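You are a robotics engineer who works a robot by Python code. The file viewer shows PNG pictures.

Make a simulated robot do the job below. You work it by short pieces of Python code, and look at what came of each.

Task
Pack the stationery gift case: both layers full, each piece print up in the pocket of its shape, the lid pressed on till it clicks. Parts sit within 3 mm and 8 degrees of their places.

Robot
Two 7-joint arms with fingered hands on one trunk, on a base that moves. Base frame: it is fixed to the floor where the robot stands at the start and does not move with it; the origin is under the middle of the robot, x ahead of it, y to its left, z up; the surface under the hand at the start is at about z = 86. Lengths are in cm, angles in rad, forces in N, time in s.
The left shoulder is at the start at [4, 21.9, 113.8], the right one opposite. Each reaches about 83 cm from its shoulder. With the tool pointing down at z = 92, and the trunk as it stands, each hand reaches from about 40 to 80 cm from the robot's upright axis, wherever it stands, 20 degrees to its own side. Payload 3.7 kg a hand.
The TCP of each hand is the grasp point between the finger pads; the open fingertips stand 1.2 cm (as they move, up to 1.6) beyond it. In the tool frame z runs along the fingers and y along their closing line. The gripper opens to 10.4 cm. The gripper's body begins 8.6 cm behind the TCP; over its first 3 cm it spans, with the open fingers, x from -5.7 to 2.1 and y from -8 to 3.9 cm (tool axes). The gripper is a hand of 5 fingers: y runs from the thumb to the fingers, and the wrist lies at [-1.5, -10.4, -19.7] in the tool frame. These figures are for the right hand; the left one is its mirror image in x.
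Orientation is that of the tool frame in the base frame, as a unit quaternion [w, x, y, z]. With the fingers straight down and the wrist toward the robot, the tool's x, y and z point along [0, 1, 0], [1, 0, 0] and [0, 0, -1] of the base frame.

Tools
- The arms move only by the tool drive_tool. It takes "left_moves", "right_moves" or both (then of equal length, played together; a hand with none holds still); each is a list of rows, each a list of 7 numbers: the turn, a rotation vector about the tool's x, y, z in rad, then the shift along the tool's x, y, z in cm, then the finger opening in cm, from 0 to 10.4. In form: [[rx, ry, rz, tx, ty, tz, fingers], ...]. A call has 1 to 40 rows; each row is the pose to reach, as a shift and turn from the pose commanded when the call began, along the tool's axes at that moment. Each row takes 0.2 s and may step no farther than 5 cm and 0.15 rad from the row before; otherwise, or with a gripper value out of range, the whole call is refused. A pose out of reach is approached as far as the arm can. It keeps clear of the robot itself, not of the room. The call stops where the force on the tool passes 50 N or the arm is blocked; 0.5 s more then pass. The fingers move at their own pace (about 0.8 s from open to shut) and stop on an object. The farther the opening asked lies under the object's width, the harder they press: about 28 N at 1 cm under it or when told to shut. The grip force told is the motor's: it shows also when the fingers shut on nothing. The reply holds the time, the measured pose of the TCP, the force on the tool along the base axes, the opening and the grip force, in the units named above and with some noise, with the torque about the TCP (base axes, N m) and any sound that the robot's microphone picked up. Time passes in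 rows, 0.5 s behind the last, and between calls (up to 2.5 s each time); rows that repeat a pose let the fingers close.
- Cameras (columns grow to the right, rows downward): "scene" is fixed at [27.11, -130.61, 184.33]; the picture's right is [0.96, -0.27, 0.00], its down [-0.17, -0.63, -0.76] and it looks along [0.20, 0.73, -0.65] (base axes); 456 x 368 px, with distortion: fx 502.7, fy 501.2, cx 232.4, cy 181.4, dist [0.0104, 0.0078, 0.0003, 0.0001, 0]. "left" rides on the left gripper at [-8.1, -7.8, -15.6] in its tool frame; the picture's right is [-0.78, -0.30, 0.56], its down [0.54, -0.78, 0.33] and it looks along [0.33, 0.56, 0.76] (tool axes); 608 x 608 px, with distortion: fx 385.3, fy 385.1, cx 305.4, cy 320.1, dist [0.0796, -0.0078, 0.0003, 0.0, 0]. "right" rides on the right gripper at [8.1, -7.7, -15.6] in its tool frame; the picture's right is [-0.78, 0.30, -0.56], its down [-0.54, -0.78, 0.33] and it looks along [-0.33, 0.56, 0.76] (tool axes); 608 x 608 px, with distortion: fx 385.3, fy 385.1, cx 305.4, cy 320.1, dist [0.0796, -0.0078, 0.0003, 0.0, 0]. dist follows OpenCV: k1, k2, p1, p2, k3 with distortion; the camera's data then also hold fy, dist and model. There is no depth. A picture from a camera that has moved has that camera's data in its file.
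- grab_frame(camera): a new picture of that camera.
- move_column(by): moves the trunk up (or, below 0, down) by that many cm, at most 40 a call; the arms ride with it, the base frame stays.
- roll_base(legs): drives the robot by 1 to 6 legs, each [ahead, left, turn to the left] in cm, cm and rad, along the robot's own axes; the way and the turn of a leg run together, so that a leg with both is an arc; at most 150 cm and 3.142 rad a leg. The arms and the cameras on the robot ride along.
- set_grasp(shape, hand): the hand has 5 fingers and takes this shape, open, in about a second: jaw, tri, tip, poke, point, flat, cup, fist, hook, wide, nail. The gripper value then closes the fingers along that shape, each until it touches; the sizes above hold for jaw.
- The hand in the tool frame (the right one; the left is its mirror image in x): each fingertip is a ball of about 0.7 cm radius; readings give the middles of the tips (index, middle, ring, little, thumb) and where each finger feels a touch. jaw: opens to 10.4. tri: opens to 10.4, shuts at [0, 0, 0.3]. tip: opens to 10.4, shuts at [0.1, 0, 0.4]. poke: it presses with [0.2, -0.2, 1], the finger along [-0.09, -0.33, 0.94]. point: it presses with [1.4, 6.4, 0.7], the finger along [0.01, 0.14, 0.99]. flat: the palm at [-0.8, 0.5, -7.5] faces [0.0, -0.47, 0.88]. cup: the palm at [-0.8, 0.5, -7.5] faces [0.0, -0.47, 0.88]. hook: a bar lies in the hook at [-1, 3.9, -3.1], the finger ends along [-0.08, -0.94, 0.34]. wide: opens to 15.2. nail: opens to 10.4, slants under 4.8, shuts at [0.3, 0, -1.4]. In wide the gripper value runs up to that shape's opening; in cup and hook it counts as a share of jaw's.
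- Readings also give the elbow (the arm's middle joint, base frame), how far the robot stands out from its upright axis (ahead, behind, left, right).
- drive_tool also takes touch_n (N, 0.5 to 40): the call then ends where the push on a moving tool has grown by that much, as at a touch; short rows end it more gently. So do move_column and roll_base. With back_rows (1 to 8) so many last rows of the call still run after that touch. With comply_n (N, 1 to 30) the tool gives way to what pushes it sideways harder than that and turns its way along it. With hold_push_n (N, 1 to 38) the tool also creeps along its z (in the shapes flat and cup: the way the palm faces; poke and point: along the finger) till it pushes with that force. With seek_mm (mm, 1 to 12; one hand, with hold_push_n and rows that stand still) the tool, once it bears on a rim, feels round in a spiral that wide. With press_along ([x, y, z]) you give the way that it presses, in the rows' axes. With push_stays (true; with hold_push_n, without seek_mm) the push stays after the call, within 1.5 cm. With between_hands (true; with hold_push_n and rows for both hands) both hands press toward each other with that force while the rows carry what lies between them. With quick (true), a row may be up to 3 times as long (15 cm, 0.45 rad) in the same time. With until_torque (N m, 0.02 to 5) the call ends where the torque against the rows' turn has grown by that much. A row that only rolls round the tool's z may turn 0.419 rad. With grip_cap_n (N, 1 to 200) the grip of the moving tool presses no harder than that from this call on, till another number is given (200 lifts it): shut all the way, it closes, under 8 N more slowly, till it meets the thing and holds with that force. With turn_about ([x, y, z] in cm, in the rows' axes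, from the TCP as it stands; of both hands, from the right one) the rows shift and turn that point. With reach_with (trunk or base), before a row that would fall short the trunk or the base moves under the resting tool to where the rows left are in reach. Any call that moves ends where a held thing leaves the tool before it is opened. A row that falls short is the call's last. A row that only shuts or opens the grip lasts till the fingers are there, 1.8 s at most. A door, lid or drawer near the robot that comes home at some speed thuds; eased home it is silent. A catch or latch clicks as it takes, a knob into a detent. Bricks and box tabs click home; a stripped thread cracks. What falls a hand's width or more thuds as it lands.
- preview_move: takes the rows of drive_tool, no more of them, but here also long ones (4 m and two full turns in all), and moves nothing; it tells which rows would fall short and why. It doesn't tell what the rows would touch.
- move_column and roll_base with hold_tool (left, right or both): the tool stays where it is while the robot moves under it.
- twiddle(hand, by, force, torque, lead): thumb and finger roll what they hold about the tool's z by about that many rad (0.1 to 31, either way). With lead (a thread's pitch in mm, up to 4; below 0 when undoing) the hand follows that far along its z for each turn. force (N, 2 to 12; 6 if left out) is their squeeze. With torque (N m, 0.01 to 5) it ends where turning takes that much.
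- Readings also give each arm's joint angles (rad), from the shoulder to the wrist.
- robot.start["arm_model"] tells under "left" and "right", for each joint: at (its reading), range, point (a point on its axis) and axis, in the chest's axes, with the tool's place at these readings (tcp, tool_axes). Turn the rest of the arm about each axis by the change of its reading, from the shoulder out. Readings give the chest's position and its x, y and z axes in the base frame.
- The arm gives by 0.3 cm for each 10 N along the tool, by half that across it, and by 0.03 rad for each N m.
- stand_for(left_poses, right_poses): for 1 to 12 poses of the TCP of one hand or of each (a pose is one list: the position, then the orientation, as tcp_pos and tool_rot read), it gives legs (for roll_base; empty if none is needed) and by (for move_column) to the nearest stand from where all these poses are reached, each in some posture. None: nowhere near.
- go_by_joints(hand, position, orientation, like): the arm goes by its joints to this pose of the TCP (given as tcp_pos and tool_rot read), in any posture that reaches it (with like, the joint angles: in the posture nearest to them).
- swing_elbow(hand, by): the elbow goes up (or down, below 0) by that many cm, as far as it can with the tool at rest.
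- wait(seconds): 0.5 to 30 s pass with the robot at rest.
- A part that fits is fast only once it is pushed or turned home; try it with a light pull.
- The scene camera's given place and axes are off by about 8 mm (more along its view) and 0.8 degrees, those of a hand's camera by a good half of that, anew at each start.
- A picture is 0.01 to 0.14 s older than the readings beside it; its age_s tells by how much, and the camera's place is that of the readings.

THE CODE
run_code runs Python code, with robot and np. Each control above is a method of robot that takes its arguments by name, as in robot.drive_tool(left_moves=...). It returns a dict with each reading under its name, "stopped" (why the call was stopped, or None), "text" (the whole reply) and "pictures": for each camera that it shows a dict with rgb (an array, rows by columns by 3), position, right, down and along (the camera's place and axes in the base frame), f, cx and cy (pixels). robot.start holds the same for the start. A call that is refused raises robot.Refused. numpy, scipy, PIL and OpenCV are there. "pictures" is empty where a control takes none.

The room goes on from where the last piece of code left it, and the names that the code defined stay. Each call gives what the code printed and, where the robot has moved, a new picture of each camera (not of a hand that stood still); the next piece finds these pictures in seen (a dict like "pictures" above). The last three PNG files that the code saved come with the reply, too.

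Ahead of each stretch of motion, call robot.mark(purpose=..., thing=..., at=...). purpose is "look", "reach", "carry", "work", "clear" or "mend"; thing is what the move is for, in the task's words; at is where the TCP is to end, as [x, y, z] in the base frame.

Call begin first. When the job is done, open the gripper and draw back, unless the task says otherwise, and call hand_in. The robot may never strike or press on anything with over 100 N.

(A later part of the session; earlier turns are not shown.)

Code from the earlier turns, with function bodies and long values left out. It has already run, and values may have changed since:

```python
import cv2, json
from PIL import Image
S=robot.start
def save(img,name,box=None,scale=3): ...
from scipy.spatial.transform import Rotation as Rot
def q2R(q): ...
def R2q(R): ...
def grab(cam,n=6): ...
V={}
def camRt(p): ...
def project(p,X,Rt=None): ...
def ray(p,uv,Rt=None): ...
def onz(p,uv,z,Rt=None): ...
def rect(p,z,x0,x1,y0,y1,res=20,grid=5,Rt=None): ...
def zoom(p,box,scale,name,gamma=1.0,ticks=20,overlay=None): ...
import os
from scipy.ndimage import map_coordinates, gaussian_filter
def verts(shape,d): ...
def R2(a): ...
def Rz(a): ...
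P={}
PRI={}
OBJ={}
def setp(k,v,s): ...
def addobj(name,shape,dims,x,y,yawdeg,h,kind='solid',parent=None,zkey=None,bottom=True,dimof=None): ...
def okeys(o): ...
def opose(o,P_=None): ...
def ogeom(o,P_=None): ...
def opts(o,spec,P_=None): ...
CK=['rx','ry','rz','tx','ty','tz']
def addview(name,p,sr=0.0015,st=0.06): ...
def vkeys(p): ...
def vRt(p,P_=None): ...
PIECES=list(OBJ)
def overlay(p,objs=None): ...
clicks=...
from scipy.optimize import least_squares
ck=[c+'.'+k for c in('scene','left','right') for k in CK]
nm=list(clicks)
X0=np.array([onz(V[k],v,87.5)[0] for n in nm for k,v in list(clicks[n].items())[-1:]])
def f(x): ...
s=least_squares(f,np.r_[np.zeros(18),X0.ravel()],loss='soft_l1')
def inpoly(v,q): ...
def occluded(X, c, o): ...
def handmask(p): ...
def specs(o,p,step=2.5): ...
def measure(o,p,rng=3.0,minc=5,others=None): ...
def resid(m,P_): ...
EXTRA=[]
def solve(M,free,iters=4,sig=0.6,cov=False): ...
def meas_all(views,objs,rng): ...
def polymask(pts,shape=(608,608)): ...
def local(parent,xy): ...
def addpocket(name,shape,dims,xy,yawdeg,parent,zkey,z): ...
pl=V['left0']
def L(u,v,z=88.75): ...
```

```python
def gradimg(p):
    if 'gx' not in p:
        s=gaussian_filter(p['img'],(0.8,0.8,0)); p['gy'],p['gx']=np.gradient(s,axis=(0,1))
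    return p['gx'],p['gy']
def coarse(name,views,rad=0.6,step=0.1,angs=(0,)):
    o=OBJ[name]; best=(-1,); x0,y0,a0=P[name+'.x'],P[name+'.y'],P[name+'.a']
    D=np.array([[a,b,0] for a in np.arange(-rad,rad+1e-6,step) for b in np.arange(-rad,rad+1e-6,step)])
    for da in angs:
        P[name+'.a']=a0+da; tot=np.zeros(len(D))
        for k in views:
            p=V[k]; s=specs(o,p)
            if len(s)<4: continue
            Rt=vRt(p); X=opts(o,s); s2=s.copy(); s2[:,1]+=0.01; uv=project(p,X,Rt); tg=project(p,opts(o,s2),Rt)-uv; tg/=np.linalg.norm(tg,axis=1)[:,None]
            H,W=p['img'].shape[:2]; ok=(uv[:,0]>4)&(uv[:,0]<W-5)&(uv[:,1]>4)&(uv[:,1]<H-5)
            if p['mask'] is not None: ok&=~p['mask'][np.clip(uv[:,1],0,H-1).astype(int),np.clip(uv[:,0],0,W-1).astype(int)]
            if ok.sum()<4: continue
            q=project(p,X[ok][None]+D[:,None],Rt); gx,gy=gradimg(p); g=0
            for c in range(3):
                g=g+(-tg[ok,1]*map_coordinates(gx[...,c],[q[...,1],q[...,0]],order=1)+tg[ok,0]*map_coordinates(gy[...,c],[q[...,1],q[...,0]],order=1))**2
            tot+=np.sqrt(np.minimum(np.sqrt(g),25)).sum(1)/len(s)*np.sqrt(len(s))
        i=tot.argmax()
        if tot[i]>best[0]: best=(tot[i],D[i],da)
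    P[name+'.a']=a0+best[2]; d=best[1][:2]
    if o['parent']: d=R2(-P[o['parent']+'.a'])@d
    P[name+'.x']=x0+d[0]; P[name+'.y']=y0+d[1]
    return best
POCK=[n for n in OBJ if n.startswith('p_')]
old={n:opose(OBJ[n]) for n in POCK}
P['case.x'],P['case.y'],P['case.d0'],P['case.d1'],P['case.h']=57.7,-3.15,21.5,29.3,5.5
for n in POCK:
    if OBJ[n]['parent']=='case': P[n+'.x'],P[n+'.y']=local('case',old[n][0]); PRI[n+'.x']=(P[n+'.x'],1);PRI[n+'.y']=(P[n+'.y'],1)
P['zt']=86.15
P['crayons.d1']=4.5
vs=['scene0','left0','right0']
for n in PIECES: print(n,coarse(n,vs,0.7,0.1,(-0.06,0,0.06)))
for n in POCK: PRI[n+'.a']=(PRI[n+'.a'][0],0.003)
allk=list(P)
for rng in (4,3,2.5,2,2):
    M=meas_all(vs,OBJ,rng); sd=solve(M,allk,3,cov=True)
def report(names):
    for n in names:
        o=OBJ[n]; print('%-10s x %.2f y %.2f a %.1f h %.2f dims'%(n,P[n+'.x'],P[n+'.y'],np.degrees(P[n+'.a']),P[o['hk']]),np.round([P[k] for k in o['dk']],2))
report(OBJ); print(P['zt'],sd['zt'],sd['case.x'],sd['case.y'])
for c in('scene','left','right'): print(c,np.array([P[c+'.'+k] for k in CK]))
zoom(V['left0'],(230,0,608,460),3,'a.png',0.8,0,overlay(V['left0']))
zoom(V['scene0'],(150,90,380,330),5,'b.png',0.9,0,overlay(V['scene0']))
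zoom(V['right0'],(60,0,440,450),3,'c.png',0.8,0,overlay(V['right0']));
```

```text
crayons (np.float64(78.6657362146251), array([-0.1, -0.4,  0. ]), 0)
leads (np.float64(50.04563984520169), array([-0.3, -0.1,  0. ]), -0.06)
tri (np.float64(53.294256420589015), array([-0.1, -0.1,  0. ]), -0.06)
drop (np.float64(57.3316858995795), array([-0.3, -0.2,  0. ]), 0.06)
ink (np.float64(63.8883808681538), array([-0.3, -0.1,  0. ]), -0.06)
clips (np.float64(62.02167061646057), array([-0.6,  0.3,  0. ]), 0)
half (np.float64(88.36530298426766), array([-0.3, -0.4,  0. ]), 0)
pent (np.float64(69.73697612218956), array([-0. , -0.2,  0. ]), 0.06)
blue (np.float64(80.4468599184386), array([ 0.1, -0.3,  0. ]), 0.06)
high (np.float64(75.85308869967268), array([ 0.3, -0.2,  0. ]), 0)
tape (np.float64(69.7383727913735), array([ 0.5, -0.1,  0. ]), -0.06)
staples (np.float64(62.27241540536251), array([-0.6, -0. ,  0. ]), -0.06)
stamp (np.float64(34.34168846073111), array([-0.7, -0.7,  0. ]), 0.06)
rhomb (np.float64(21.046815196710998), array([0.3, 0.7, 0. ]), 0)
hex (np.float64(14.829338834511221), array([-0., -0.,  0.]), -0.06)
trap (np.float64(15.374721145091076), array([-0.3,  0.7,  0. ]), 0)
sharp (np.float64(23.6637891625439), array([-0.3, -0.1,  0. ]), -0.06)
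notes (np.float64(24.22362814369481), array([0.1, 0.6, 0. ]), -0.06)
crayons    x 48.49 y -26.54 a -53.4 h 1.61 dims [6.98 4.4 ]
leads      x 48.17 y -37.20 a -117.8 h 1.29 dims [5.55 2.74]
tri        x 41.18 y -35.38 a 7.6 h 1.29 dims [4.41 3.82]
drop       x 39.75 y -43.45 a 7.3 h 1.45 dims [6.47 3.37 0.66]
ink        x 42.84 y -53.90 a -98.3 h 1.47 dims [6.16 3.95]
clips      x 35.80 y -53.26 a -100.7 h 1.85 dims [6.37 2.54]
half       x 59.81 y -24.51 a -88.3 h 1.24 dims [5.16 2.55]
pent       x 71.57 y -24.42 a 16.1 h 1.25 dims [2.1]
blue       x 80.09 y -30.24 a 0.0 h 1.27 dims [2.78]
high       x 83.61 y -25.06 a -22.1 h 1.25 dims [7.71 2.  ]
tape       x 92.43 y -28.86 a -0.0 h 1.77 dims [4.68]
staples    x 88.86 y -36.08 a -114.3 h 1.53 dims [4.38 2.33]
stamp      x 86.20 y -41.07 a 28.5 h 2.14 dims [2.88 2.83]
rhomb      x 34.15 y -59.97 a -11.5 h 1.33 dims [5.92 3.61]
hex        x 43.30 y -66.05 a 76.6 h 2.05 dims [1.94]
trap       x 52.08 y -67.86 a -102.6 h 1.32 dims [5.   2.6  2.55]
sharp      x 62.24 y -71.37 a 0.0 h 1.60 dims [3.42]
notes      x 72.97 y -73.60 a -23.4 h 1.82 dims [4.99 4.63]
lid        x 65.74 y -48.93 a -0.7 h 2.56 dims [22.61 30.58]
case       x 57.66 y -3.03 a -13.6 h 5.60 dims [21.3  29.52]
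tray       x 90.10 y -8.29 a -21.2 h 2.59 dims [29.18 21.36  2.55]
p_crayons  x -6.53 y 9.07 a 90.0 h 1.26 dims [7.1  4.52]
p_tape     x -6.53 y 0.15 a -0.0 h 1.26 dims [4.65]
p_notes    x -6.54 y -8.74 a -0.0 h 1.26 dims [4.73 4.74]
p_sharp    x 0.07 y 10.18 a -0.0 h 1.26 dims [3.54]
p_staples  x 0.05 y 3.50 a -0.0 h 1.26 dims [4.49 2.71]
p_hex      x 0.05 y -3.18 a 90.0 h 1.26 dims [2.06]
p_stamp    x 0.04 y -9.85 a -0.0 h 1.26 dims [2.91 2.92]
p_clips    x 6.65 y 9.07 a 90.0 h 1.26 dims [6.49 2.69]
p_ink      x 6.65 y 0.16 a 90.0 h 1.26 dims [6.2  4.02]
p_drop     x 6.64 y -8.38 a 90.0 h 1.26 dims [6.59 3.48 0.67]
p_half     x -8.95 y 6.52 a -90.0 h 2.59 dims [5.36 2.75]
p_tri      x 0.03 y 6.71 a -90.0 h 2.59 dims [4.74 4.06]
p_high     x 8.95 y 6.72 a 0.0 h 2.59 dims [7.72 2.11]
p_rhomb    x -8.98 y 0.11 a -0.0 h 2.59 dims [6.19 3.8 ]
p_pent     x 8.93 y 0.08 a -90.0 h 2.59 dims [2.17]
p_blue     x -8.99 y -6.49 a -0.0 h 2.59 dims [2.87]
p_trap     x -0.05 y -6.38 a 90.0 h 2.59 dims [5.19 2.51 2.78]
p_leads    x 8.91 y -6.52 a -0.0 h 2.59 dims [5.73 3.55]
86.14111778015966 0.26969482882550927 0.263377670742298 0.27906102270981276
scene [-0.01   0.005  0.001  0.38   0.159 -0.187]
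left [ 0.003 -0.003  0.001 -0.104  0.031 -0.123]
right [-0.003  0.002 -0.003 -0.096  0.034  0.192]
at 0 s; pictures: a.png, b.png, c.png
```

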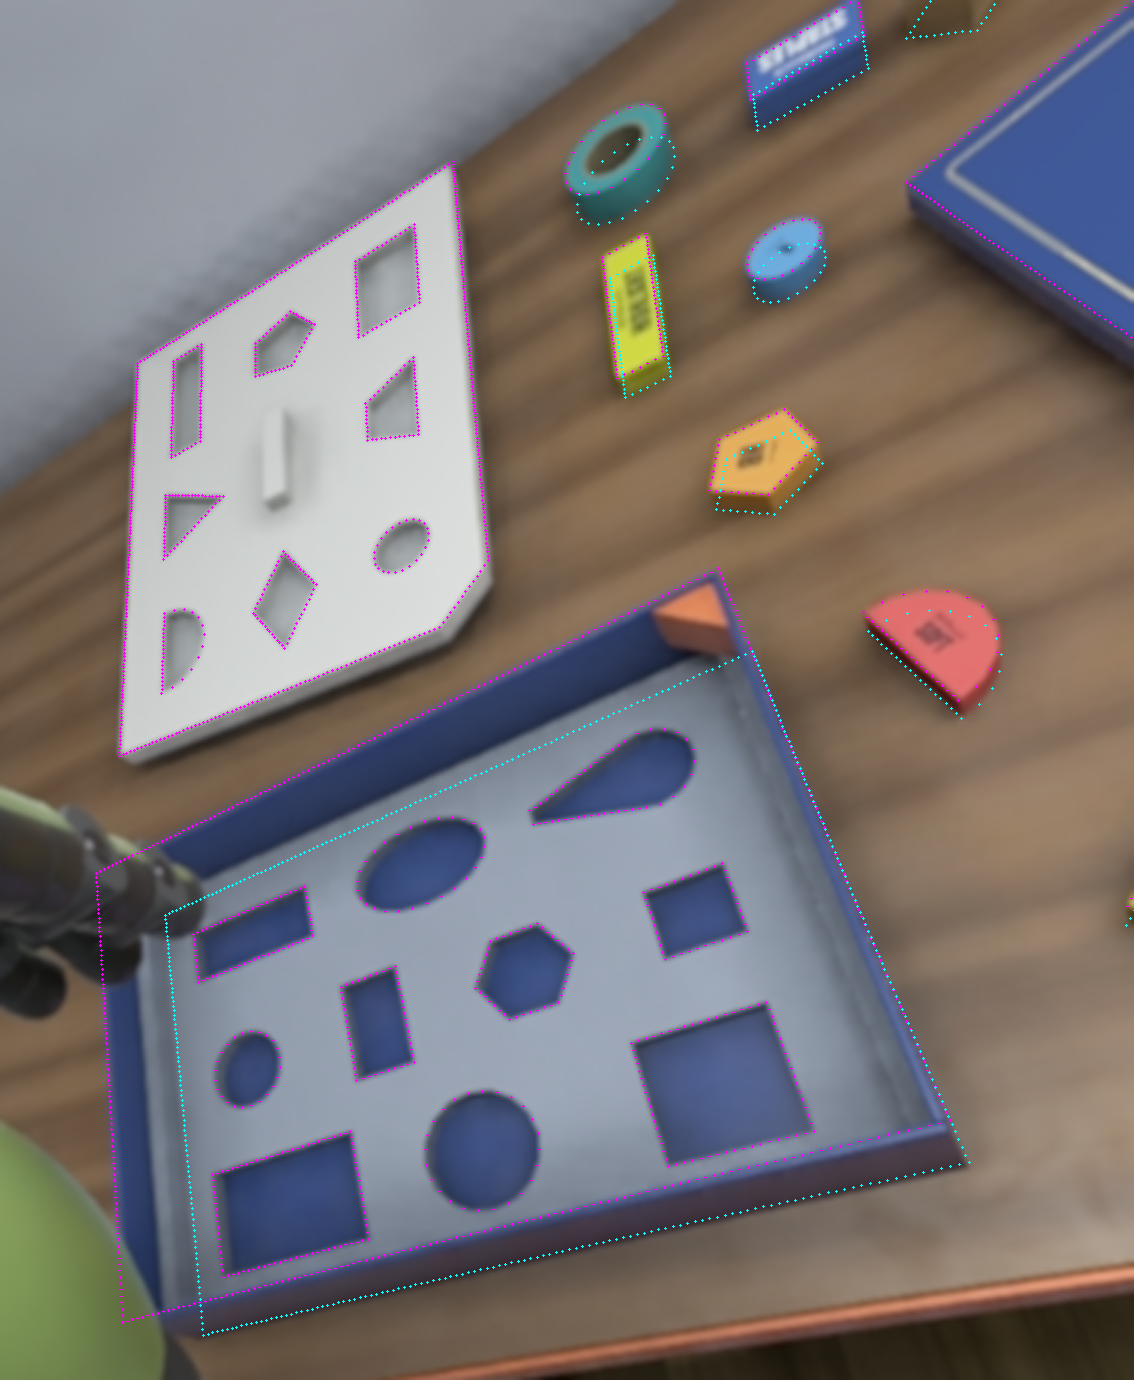

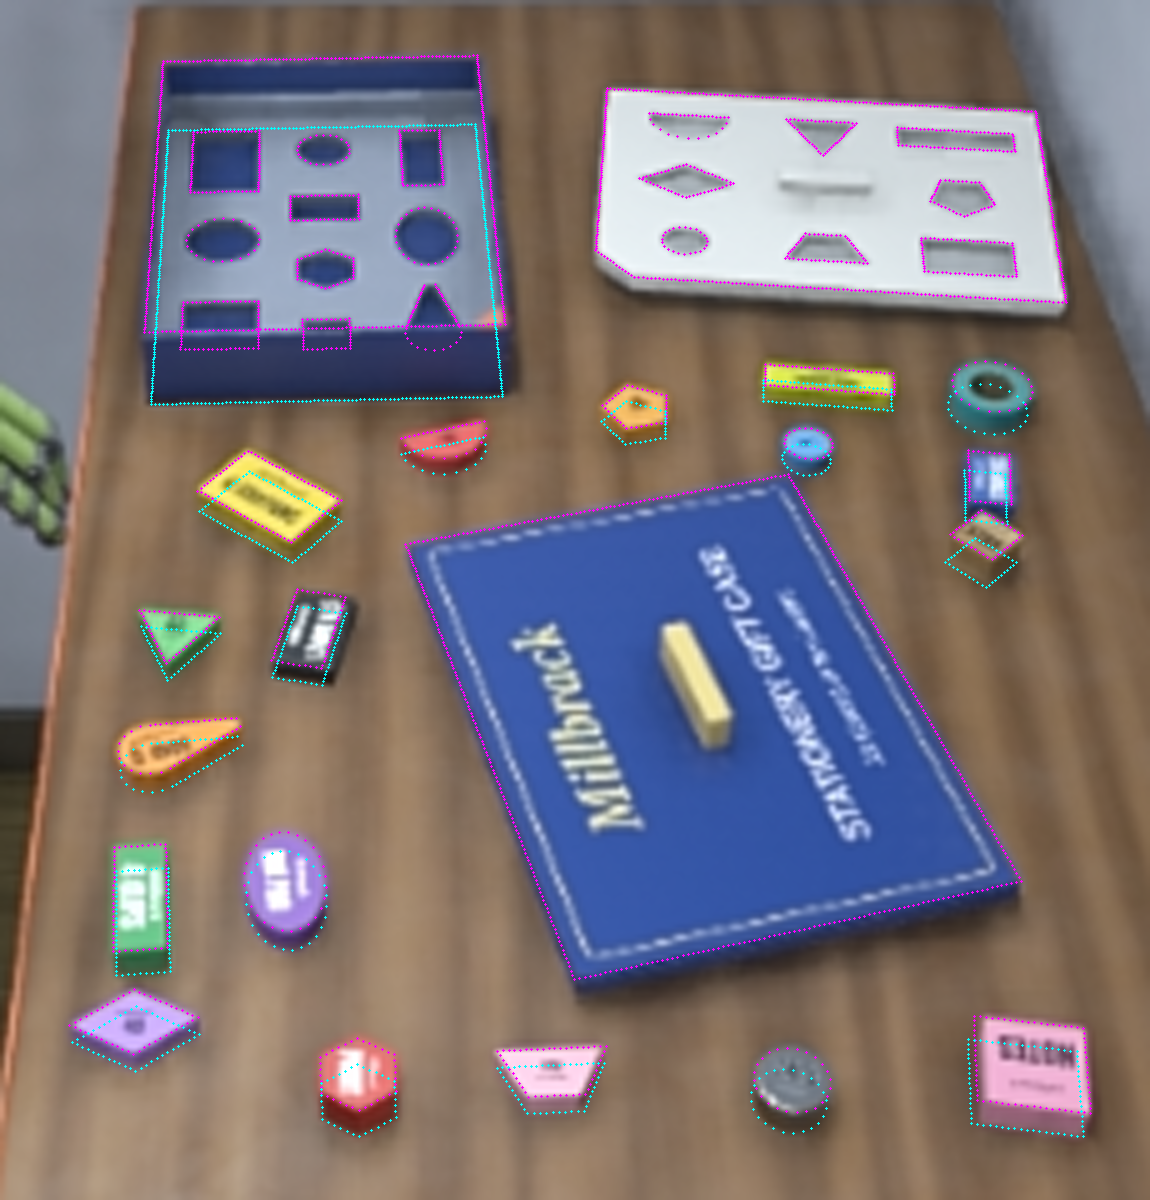

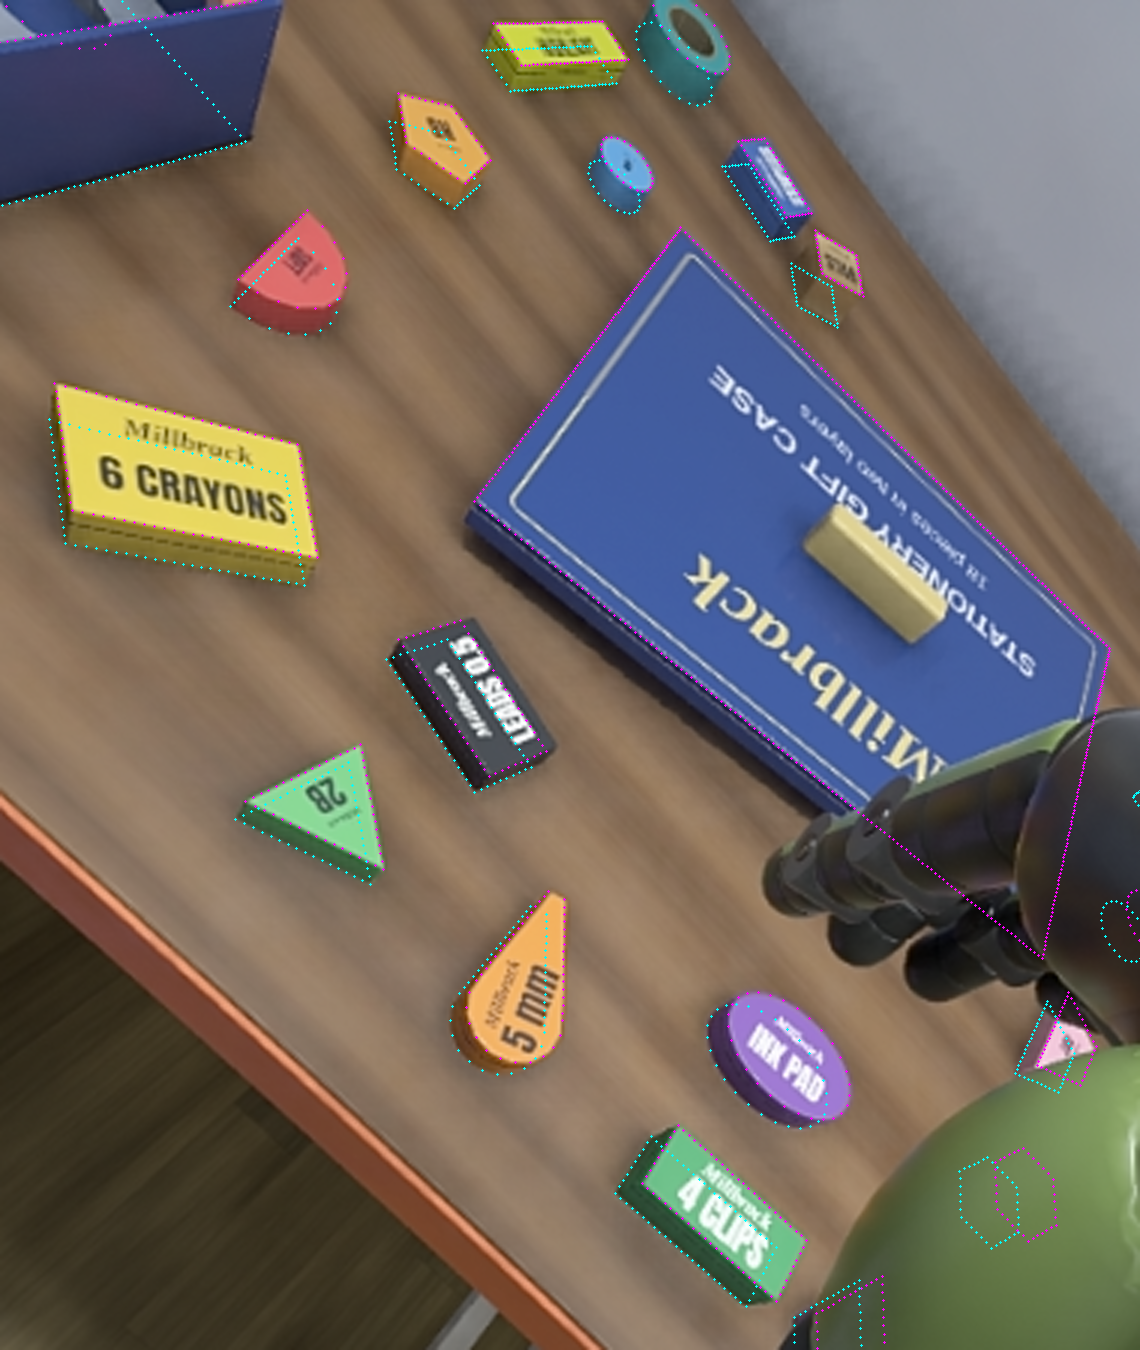

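```python
a=rect(V['left0'],2,-40,110,-130,70,5,10); b=rect(V['right0'],2,-40,110,-130,70,5,10)
Image.fromarray(np.concatenate([(255*(a/255.)**0.6).astype(np.uint8),(255*(b/255.)**0.6).astype(np.uint8)],0)).save('a.png')
zoom(V['scene0'],(0,0,230,368),4,'b.png',0.7,20)
Image.fromarray(np.concatenate([zoom(V['left0'],(280,400,608,608),4,None,0.55),zoom(V['right0'],(100,400,428,608),4,None,0.55)],0)).save('c.png')
print(onz(V['scene0'],[(177.5,91),(162,210),(147.5,336)],P['zt']), onz(V['scene0'],[(350,90),(437,333)],P['zt']))
```

```text
[[ 52.007  30.323  86.141]
 [ 35.778 -30.302  86.141]
 [ 26.076 -68.234  86.141]] [[113.92   13.814  86.141]
 [ 87.383 -84.588  86.141]]
at 0 s; pictures: a.png, b.png, c.png
```

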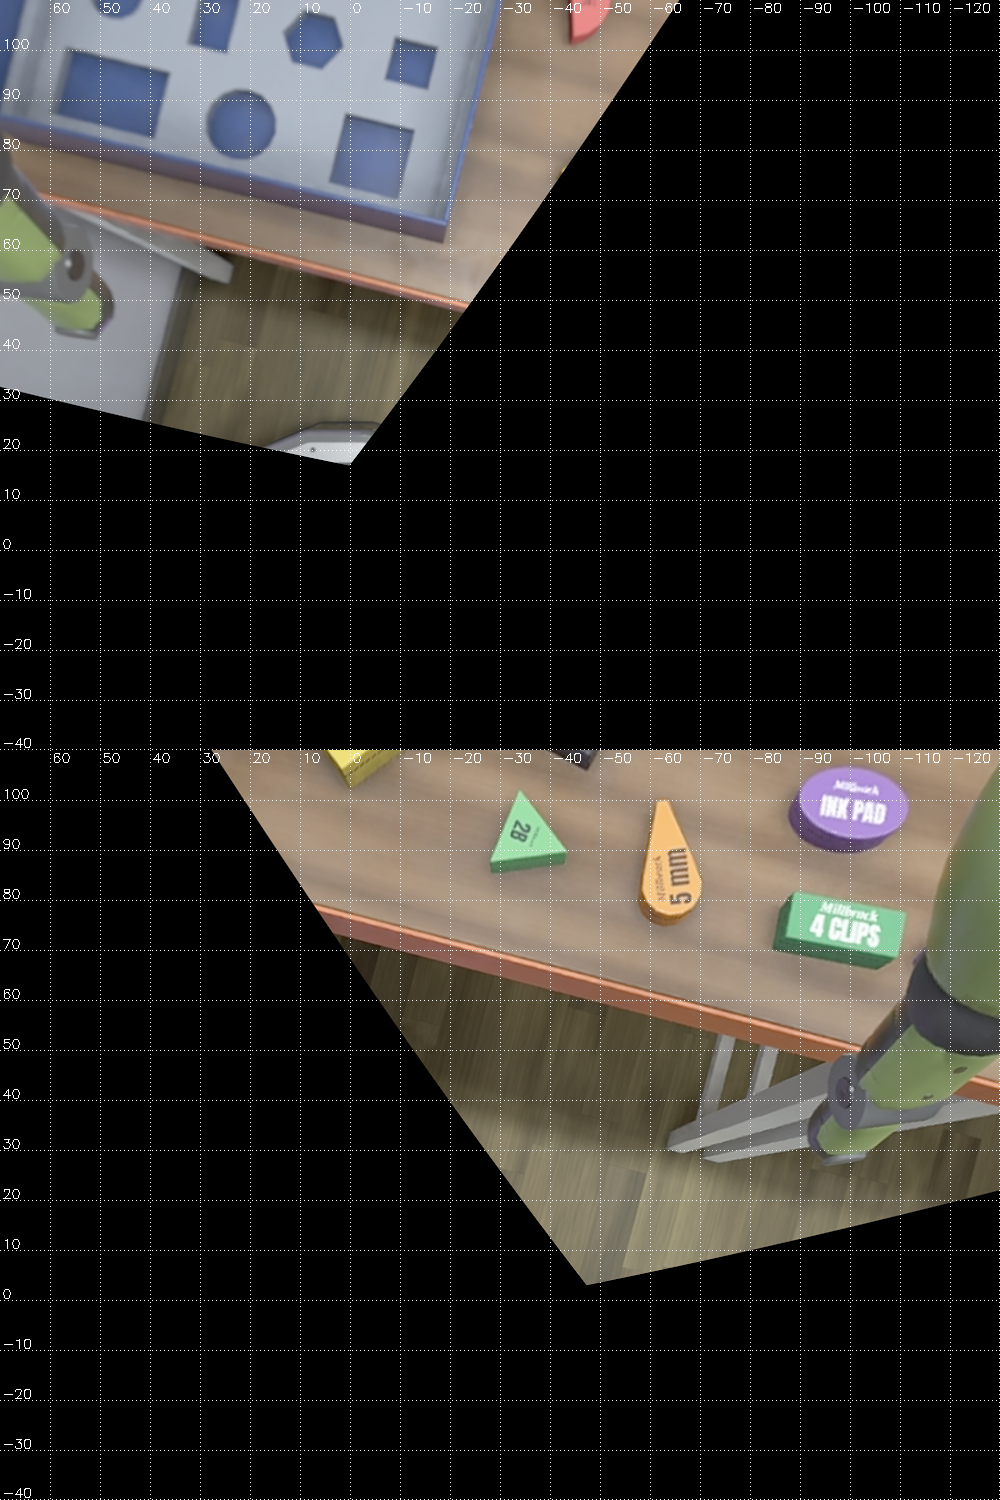

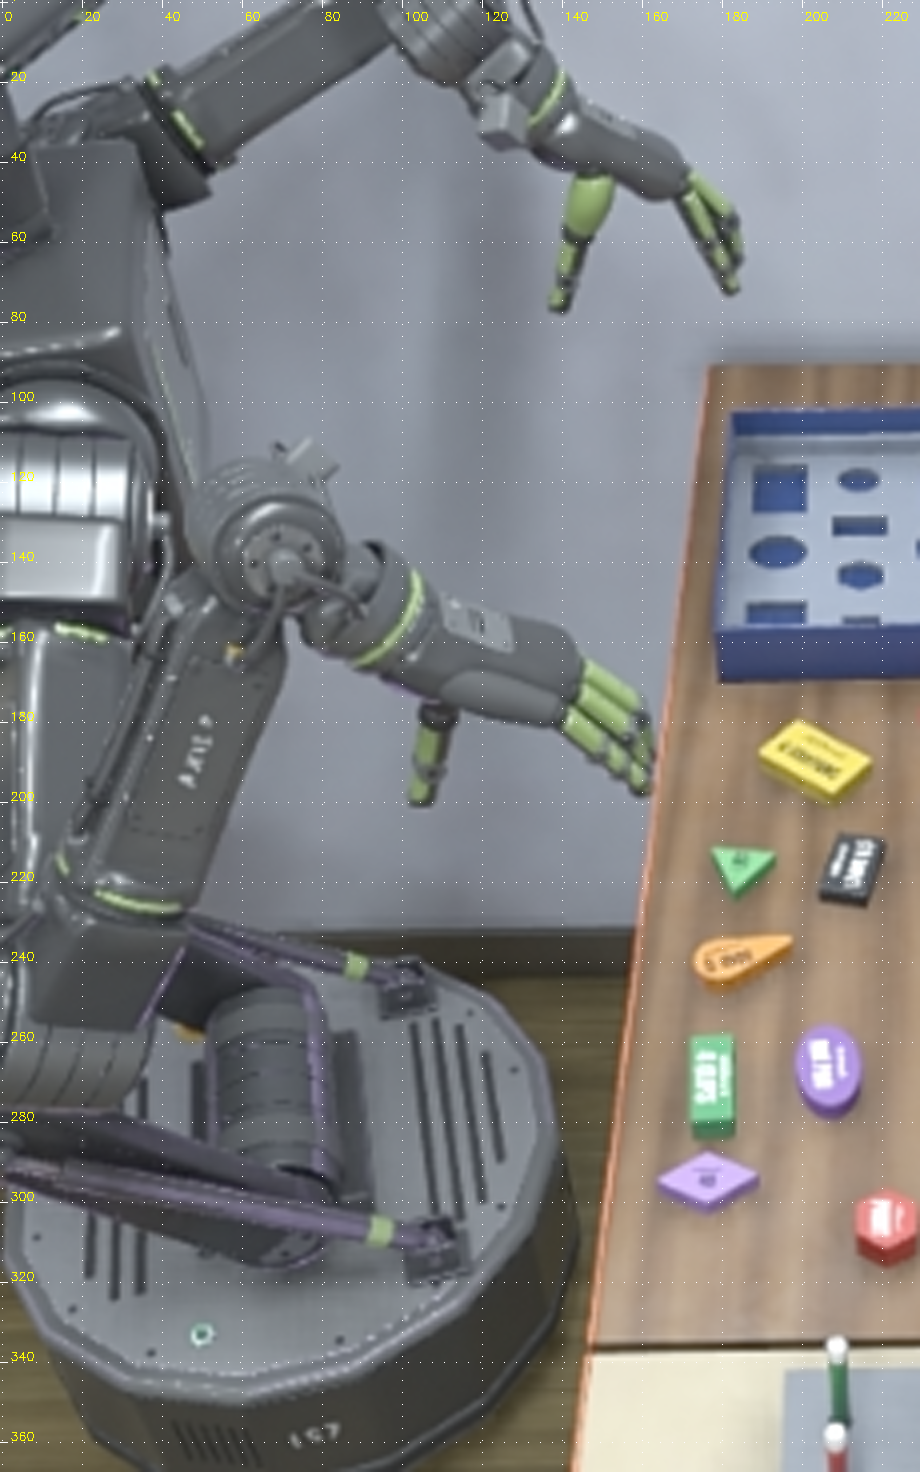

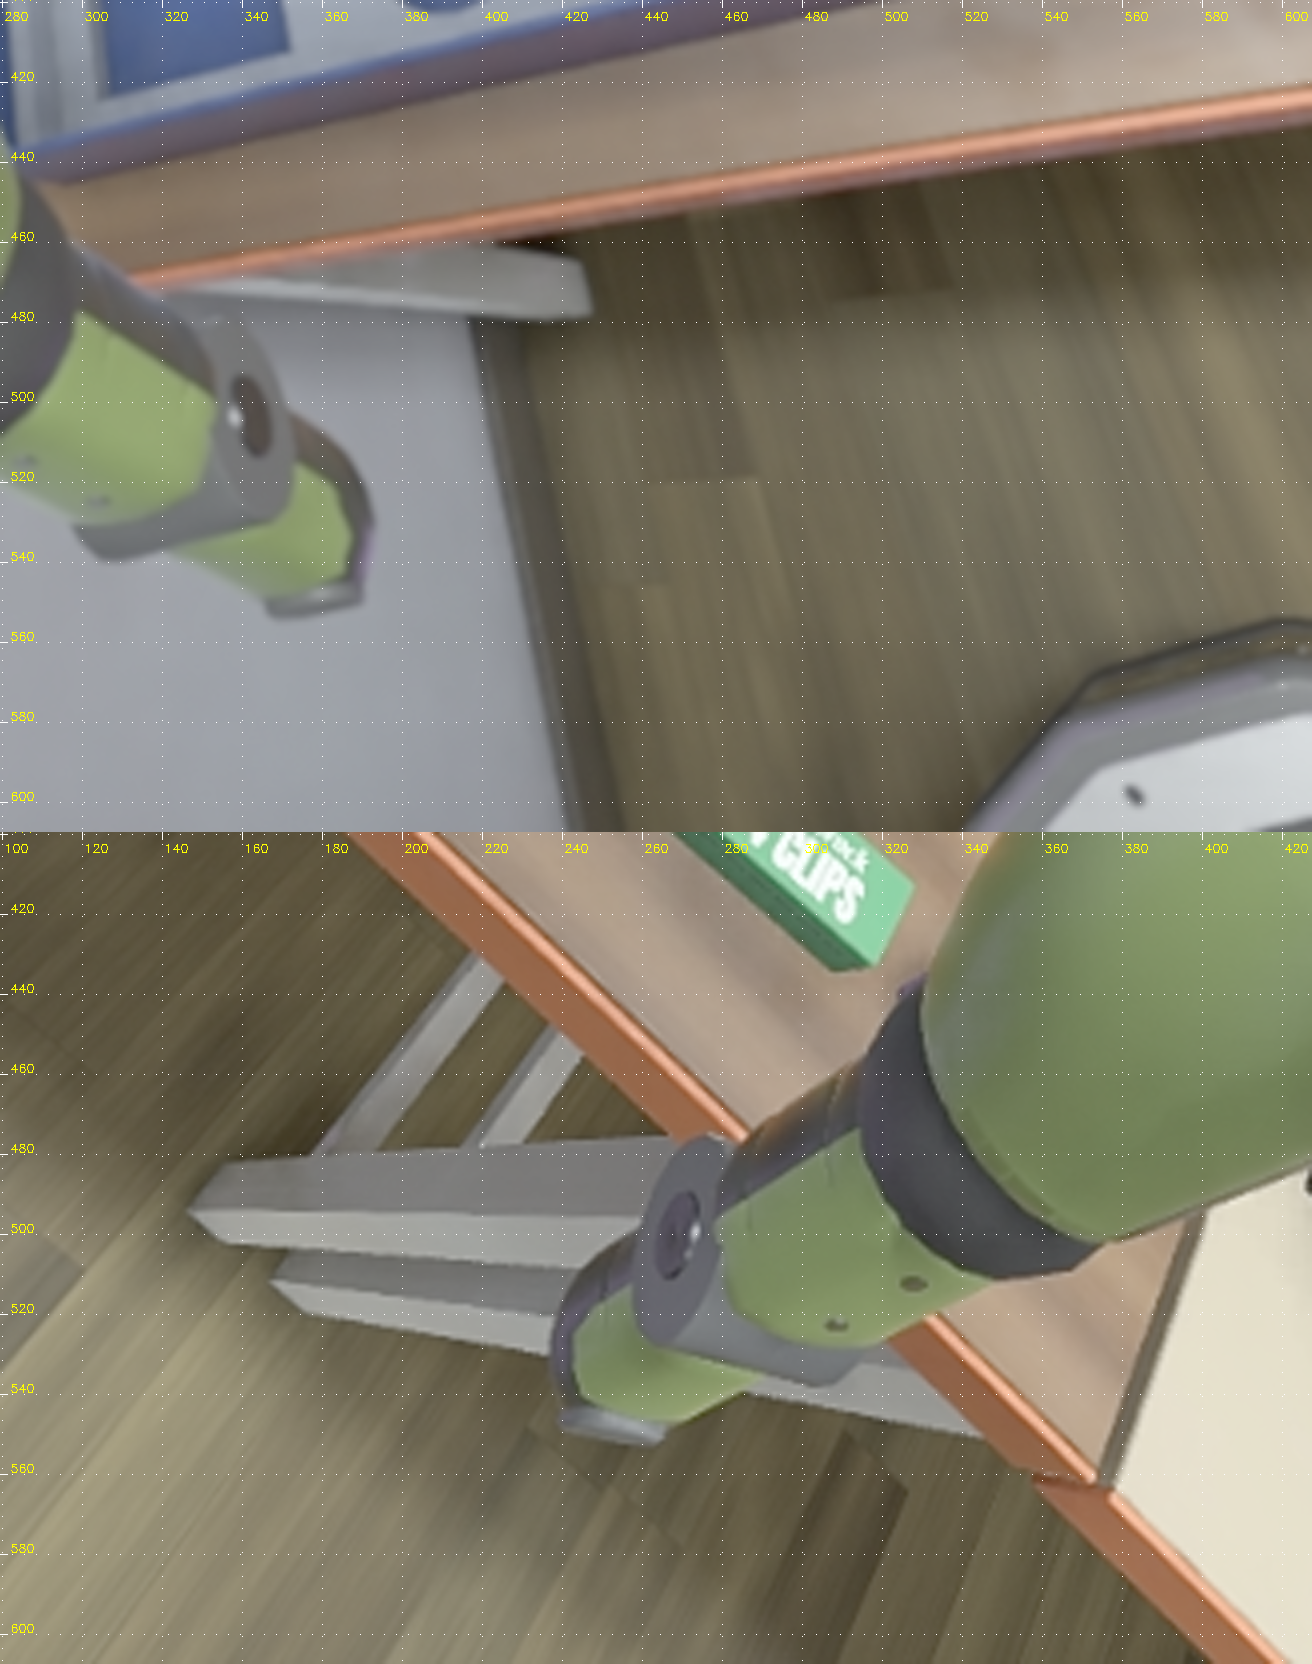

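```python
def l2w(parent,X):
    X=np.asarray(X,float); return X@Rz(P[parent+'.a']).T+[P[parent+'.x'],P[parent+'.y'],P['zt']]
def w2l(parent,X): return (np.asarray(X,float)-[P[parent+'.x'],P[parent+'.y'],P['zt']])@Rz(P[parent+'.a'])
def prof(p,parent,axis,rng,across,z,n=400):
    s=np.linspace(*rng,n); out=0
    for a in np.linspace(*across,25):
        X=np.zeros((n,3)); X[:,axis]=s; X[:,1-axis]=a; X[:,2]=z
        uv=project(p,l2w(parent,X)); out=out+np.stack([map_coordinates(p['img'][...,c],[uv[:,1],uv[:,0]],order=3) for c in range(3)],-1)/25
    return s,out
def edges1d(s,c,thr=0.6):
    g=np.linalg.norm(np.gradient(gaussian_filter(c,(2,0)),axis=0),axis=1)/(s[1]-s[0])
    return [(round(s[i],2),int(g[i]),c[min(i+8,len(s)-1)].astype(int).tolist()) for i in range(1,len(s)-1) if g[i]>g[i-1] and g[i]>=g[i+1] and g[i]>thr]
for k in['left0','scene0']:
    print(k,'cam in case frame',w2l('case',V[k]['Rt'][1]))
    s,c=prof(V[k],'case',1,(12,22),(-3,2),1.26); print(edges1d(s,c,12))
s,c=prof(V['left0'],'case',1,(-17,-11.5),(-3,4),1.26); print('right end',edges1d(s,c,12))
s,c=prof(V['left0'],'case',0,(9,16),(-6,6),1.26); print('far',edges1d(s,c,12))
s,c=prof(V['left0'],'case',0,(-13,-9),(-5,-3),1.26); print('near',edges1d(s,c,12))
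print('tray cam',w2l('tray',V['left0']['Rt'][1]),w2l('tray',V['scene0']['Rt'][1]))
s,c=prof(V['left0'],'tray',0,(-20,-13),(-6,8),2.59); print('tray near end',edges1d(s,c,12))
s,c=prof(V['scene0'],'tray',1,(-16,-9),(-8,10),2.59); print('tray side',edges1d(s,c,12))
zoom(V['left0'],(255,40,410,265),6,'a.png',1.2)
zoom(V['scene0'],(260,100,370,160),12,'b.png',1.3);
```

```text
left0 cam in case frame [-20.035 -14.865  43.414]
[(np.float64(12.08), 38, [110, 121, 137]), (np.float64(13.23), 28, [98, 107, 121]), (np.float64(14.03), 105, [73, 81, 93]), (np.float64(14.48), 25, [77, 85, 98]), (np.float64(15.03), 77, [94, 102, 117]), (np.float64(15.88), 251, [32, 43, 73]), (np.float64(16.31), 36, [30, 43, 81]), (np.float64(17.86), 91, [66, 66, 96]), (np.float64(18.22), 114, [85, 68, 64])]
scene0 cam in case frame [   0.639 -131.448   98.19 ]
[(np.float64(12.1), 48, [118, 132, 153]), (np.float64(12.7), 15, [116, 129, 150]), (np.float64(13.9), 76, [92, 104, 122]), (np.float64(16.21), 128, [117, 130, 153]), (np.float64(17.11), 184, [63, 78, 110]), (np.float64(18.42), 17, [32, 48, 92]), (np.float64(20.9), 67, [69, 72, 103])]
right end [(np.float64(-15.95), 21, [102, 82, 65]), (np.float64(-15.68), 31, [96, 78, 62]), (np.float64(-15.51), 32, [92, 75, 60]), (np.float64(-14.7), 253, [62, 72, 117]), (np.float64(-14.31), 138, [73, 81, 99]), (np.float64(-13.91), 57, [83, 92, 105]), (np.float64(-13.71), 51, [80, 88, 101]), (np.float64(-13.21), 99, [100, 109, 125]), (np.float64(-12.15), 26, [120, 131, 148]), (np.float64(-11.62), 16, [124, 135, 152])]
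far [(np.float64(9.49), 20, [102, 112, 127]), (np.float64(9.77), 20, [100, 109, 124]), (np.float64(10.7), 316, [34, 41, 62]), (np.float64(11.12), 29, [25, 33, 60]), (np.float64(13.89), 118, [62, 65, 97]), (np.float64(14.21), 119, [90, 75, 77]), (np.float64(15.91), 22, [96, 74, 54])]
near [(np.float64(-12.83), 12, [97, 80, 64]), (np.float64(-12.47), 41, [89, 74, 60]), (np.float64(-12.14), 32, [81, 68, 57]), (np.float64(-11.09), 253, [42, 34, 36]), (np.float64(-10.84), 54, [40, 31, 41]), (np.float64(-10.63), 33, [44, 35, 45]), (np.float64(-9.83), 232, [53, 62, 101]), (np.float64(-9.54), 299, [95, 105, 130]), (np.float64(-9.07), 23, [108, 118, 134])]
tray cam [-50.024 -24.231  43.414] [ -14.03 -137.03   98.19]
tray near end [(np.float64(-19.56), 49, [86, 71, 67]), (np.float64(-17.68), 28, [91, 71, 51]), (np.float64(-16.39), 124, [43, 34, 26]), (np.float64(-15.54), 291, [86, 84, 83]), (np.float64(-14.6), 389, [183, 185, 182])]
tray side [(np.float64(-15.12), 14, [97, 79, 61]), (np.float64(-13.72), 52, [67, 55, 44]), (np.float64(-11.95), 245, [116, 117, 116]), (np.float64(-10.46), 207, [204, 211, 213]), (np.float64(-9.61), 19, [223, 233, 236])]
at 0 s; pictures: a.png, b.png
```

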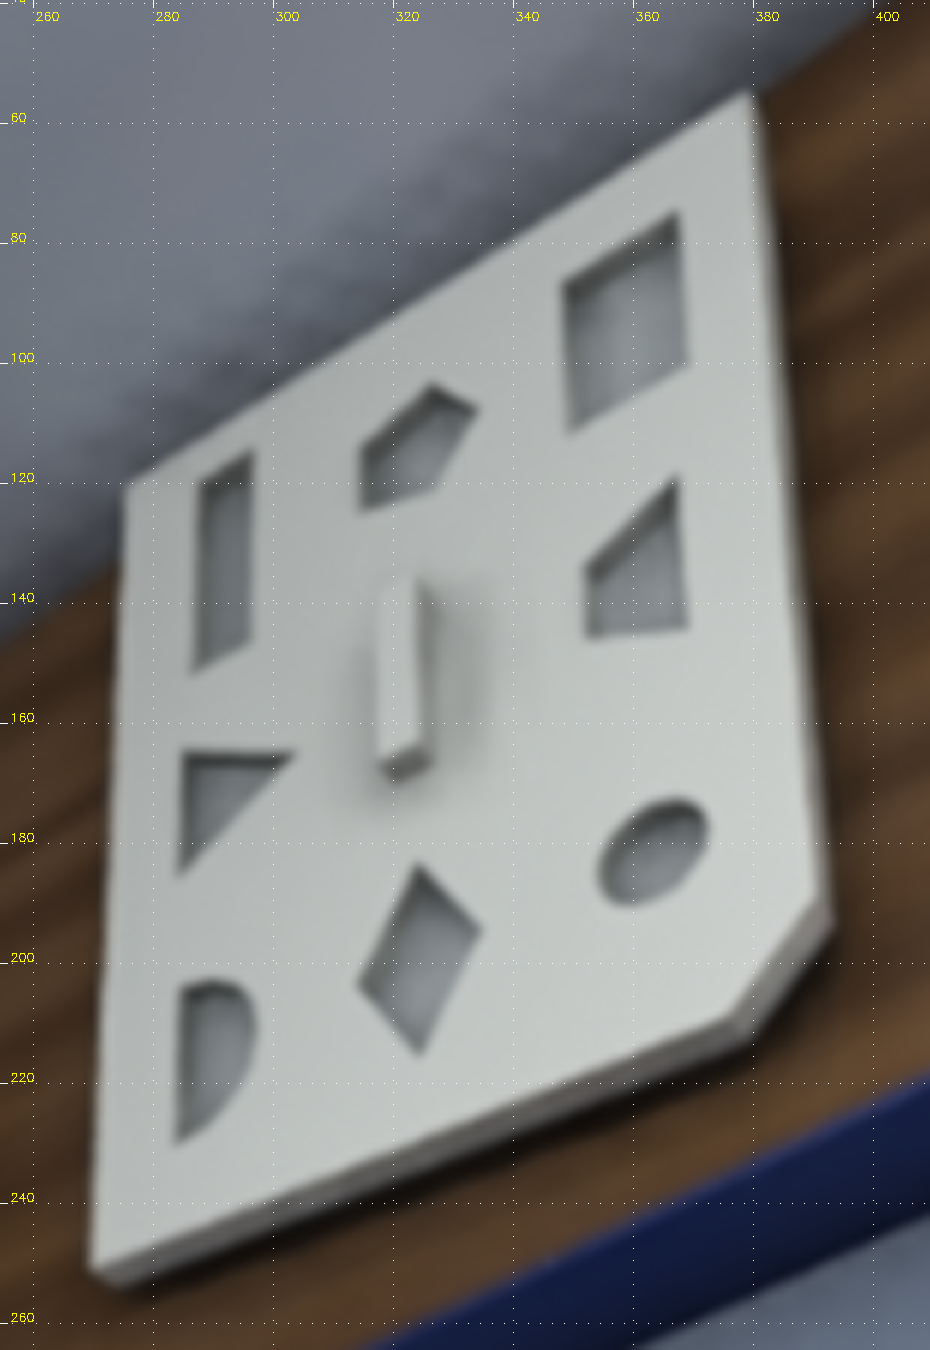

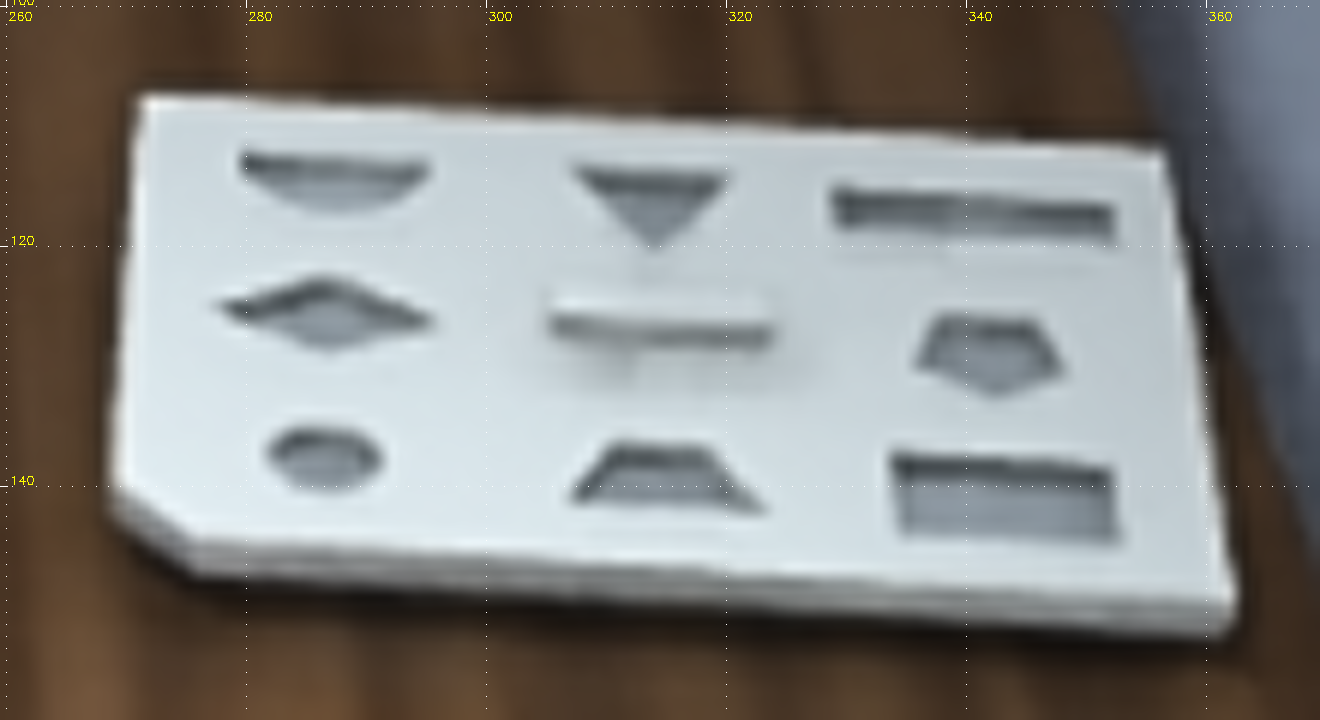

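```python
AM=S['arm_model']
def rodr(a,t):
    K=np.array([[0,-a[2],a[1]],[a[2],0,-a[0]],[-a[1],a[0],0]]); return np.eye(3)+np.sin(t)*K+(1-np.cos(t))*K@K
ARM={}
for h in('left','right'):
    m=AM[h]; ax=np.array(m['axis']); ax/=np.linalg.norm(ax,axis=1)[:,None]; T=np.array(m['tool_axes']).T; u,s_,vt=np.linalg.svd(T)
    ARM[h]=dict(at=np.array(m['at']),rng=np.array(m['range']),pt=np.array(m['point']),ax=ax,tcp=np.array(m['tcp']),T=u@vt)
def fk(h,q):
    A=ARM[h]; R=np.eye(3); t=np.zeros(3); pts=[]; axs=[]
    for i in range(7):
        pts.append(R@A['pt'][i]+t); axs.append(R@A['ax'][i])
        Ri=rodr(A['ax'][i],q[i]-A['at'][i]); t=t+R@(A['pt'][i]-Ri@A['pt'][i]); R=R@Ri
    return R@A['tcp']+t,R@A['T'],np.array(pts),np.array(axs)
def logR(R):
    v=np.array([R[2,1]-R[1,2],R[0,2]-R[2,0],R[1,0]-R[0,1]])/2; s=np.linalg.norm(v); c=(np.trace(R)-1)/2
    if s<1e-9: return v if c>0 else Rot.from_matrix(R).as_rotvec()
    return v*np.arctan2(s,c)/s
def ik(h,p,R,q0,iters=40,marg=0.05):
    A=ARM[h]; q=np.array(q0,float); lo,hi=A['rng'][:,0]+marg,A['rng'][:,1]-marg
    for it in range(iters):
        pp,RR,pts,axs=fk(h,q); e=np.r_[(p-pp)/25,logR(R@RR.T)]
        if np.abs(e).max()<1e-3: return q,True,pts
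        J=np.r_[np.cross(axs,pp-pts).T/25,axs.T]; act=np.ones(7)
        for k in range(3):
            Ja=J*act; dq=Ja.T@np.linalg.solve(Ja@Ja.T+0.002*np.eye(6),e)
            bad=((q<=lo+1e-9)&(dq<0))|((q>=hi-1e-9)&(dq>0))
            if not bad.any(): break
            act[bad]=0
        q=np.clip(q+dq*min(1,0.4/np.abs(dq).max()),lo,hi)
    return q,False,pts
def toolR(psi,lean=0,pitch=0):
    # psi: heading of tool y (thumb to fingers); lean: turn about tool y; pitch: turn about tool x
    c,s=np.cos(psi),np.sin(psi); R=np.array([[-s,c,0],[c,s,0],[0,0,-1.]])
    return R@rodr([0,1,0],lean)@rodr([1,0,0],pitch)
D=np.radians
q0=np.array(S['right_joint angles'])
def yawrange(h,p,qs):
    q,ok,_=ik(h,p,toolR(D(30 if h=='right' else -30)),qs,80)
    if not ok: return None
    out=[]
    for sg in(-1,1):
        a=30 if h=='right' else -30; qq=q
        while abs(a)<240:
            q2,ok,_=ik(h,p,toolR(D(a+10*sg)),qq,25)
            if not ok: break
            a+=10*sg; qq=q2
        out.append(a)
    return tuple(out)
for zc in(113.8,122):
    print('chest',zc)
    for x in(80,75,70,60,50,40,30,22):
        print(x,[yawrange('right',np.array([x,y,87.2-zc]),q0) for y in(35,25,10,-10,-25,-40,-55)])
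```

```text
chest 113.8
80 [None, None, None, None, None, None, None]
75 [None, None, None, None, None, None, None]
70 [None, None, None, None, None, None, None]
60 [None, None, None, None, None, None, None]
50 [None, None, None, None, (-30, 70), (-160, 160), (-150, 60)]
40 [None, None, None, (30, 90), (-90, 230), (-130, 190), (-180, 140)]
30 [None, None, None, None, None, (-10, 210), (-160, 160)]
22 [None, None, None, None, None, (20, 220), (-110, 140)]
chest 122
80 [None, None, None, None, None, None, None]
75 [None, None, None, None, None, None, None]
70 [None, None, None, None, None, None, None]
60 [None, None, None, None, (-110, 90), (-110, 50), None]
50 [None, None, None, (-70, 200), (-110, 190), (-180, 120), (-140, 50)]
40 [None, None, None, (-60, 240), (-90, 220), (-230, 190), (-210, 110)]
30 [None, None, (-20, 240), None, (30, 240), (-150, 210), (-240, 160)]
22 [None, None, (-20, 240), None, None, (-10, 220), (-240, 160)]
at 0 s; pictures: none, as the robot has not moved
```

```python
p=np.array([60,-25,87.2-113.8]); R=toolR(D(30))
q,ok,pts=ik('right',p,R,q0,80); print(q,ok,fk('right',q)[0],logR(R@fk('right',q)[1].T))
print(fk('right',q0)[0], ARM['right']['rng'].T)
r=robot.preview_move(right_moves=[[0,0,0,18.5,31.7,18.8,10.4]]); print(r)
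```

```text
[-1.102  2.516  0.493  1.447  2.439 -0.268 -0.36 ] False [ 59.36  -25.218 -26.12 ] [-0.002  0.013  0.004]
[ 28.145 -43.122  -7.373] [[-1.152 -0.401 -2.566  0.035 -2.862 -2.007 -3.002]
 [ 2.967  2.566  2.566  2.513  2.862  2.007  3.002]]
{'stopped': None, 'text': 'every row is in reach\nright fingertips at the last pose, as now bent (base frame): [[65.7, -24.3, 87.1], [65.8, -26.0, 87.0], [65.8, -27.7, 87.4], [65.6, -29.2, 89.3], [54.0, -24.9, 87.2]]', 'every row is in reach': '', 'right fingertips at the last pose, as now bent (base frame)': [[65.7, -24.3, 87.1], [65.8, -26.0, 87.0], [65.8, -27.7, 87.4], [65.6, -29.2, 89.3], [54.0, -24.9, 87.2]], 'pictures': {}}
at 0 s; pictures: scene
```

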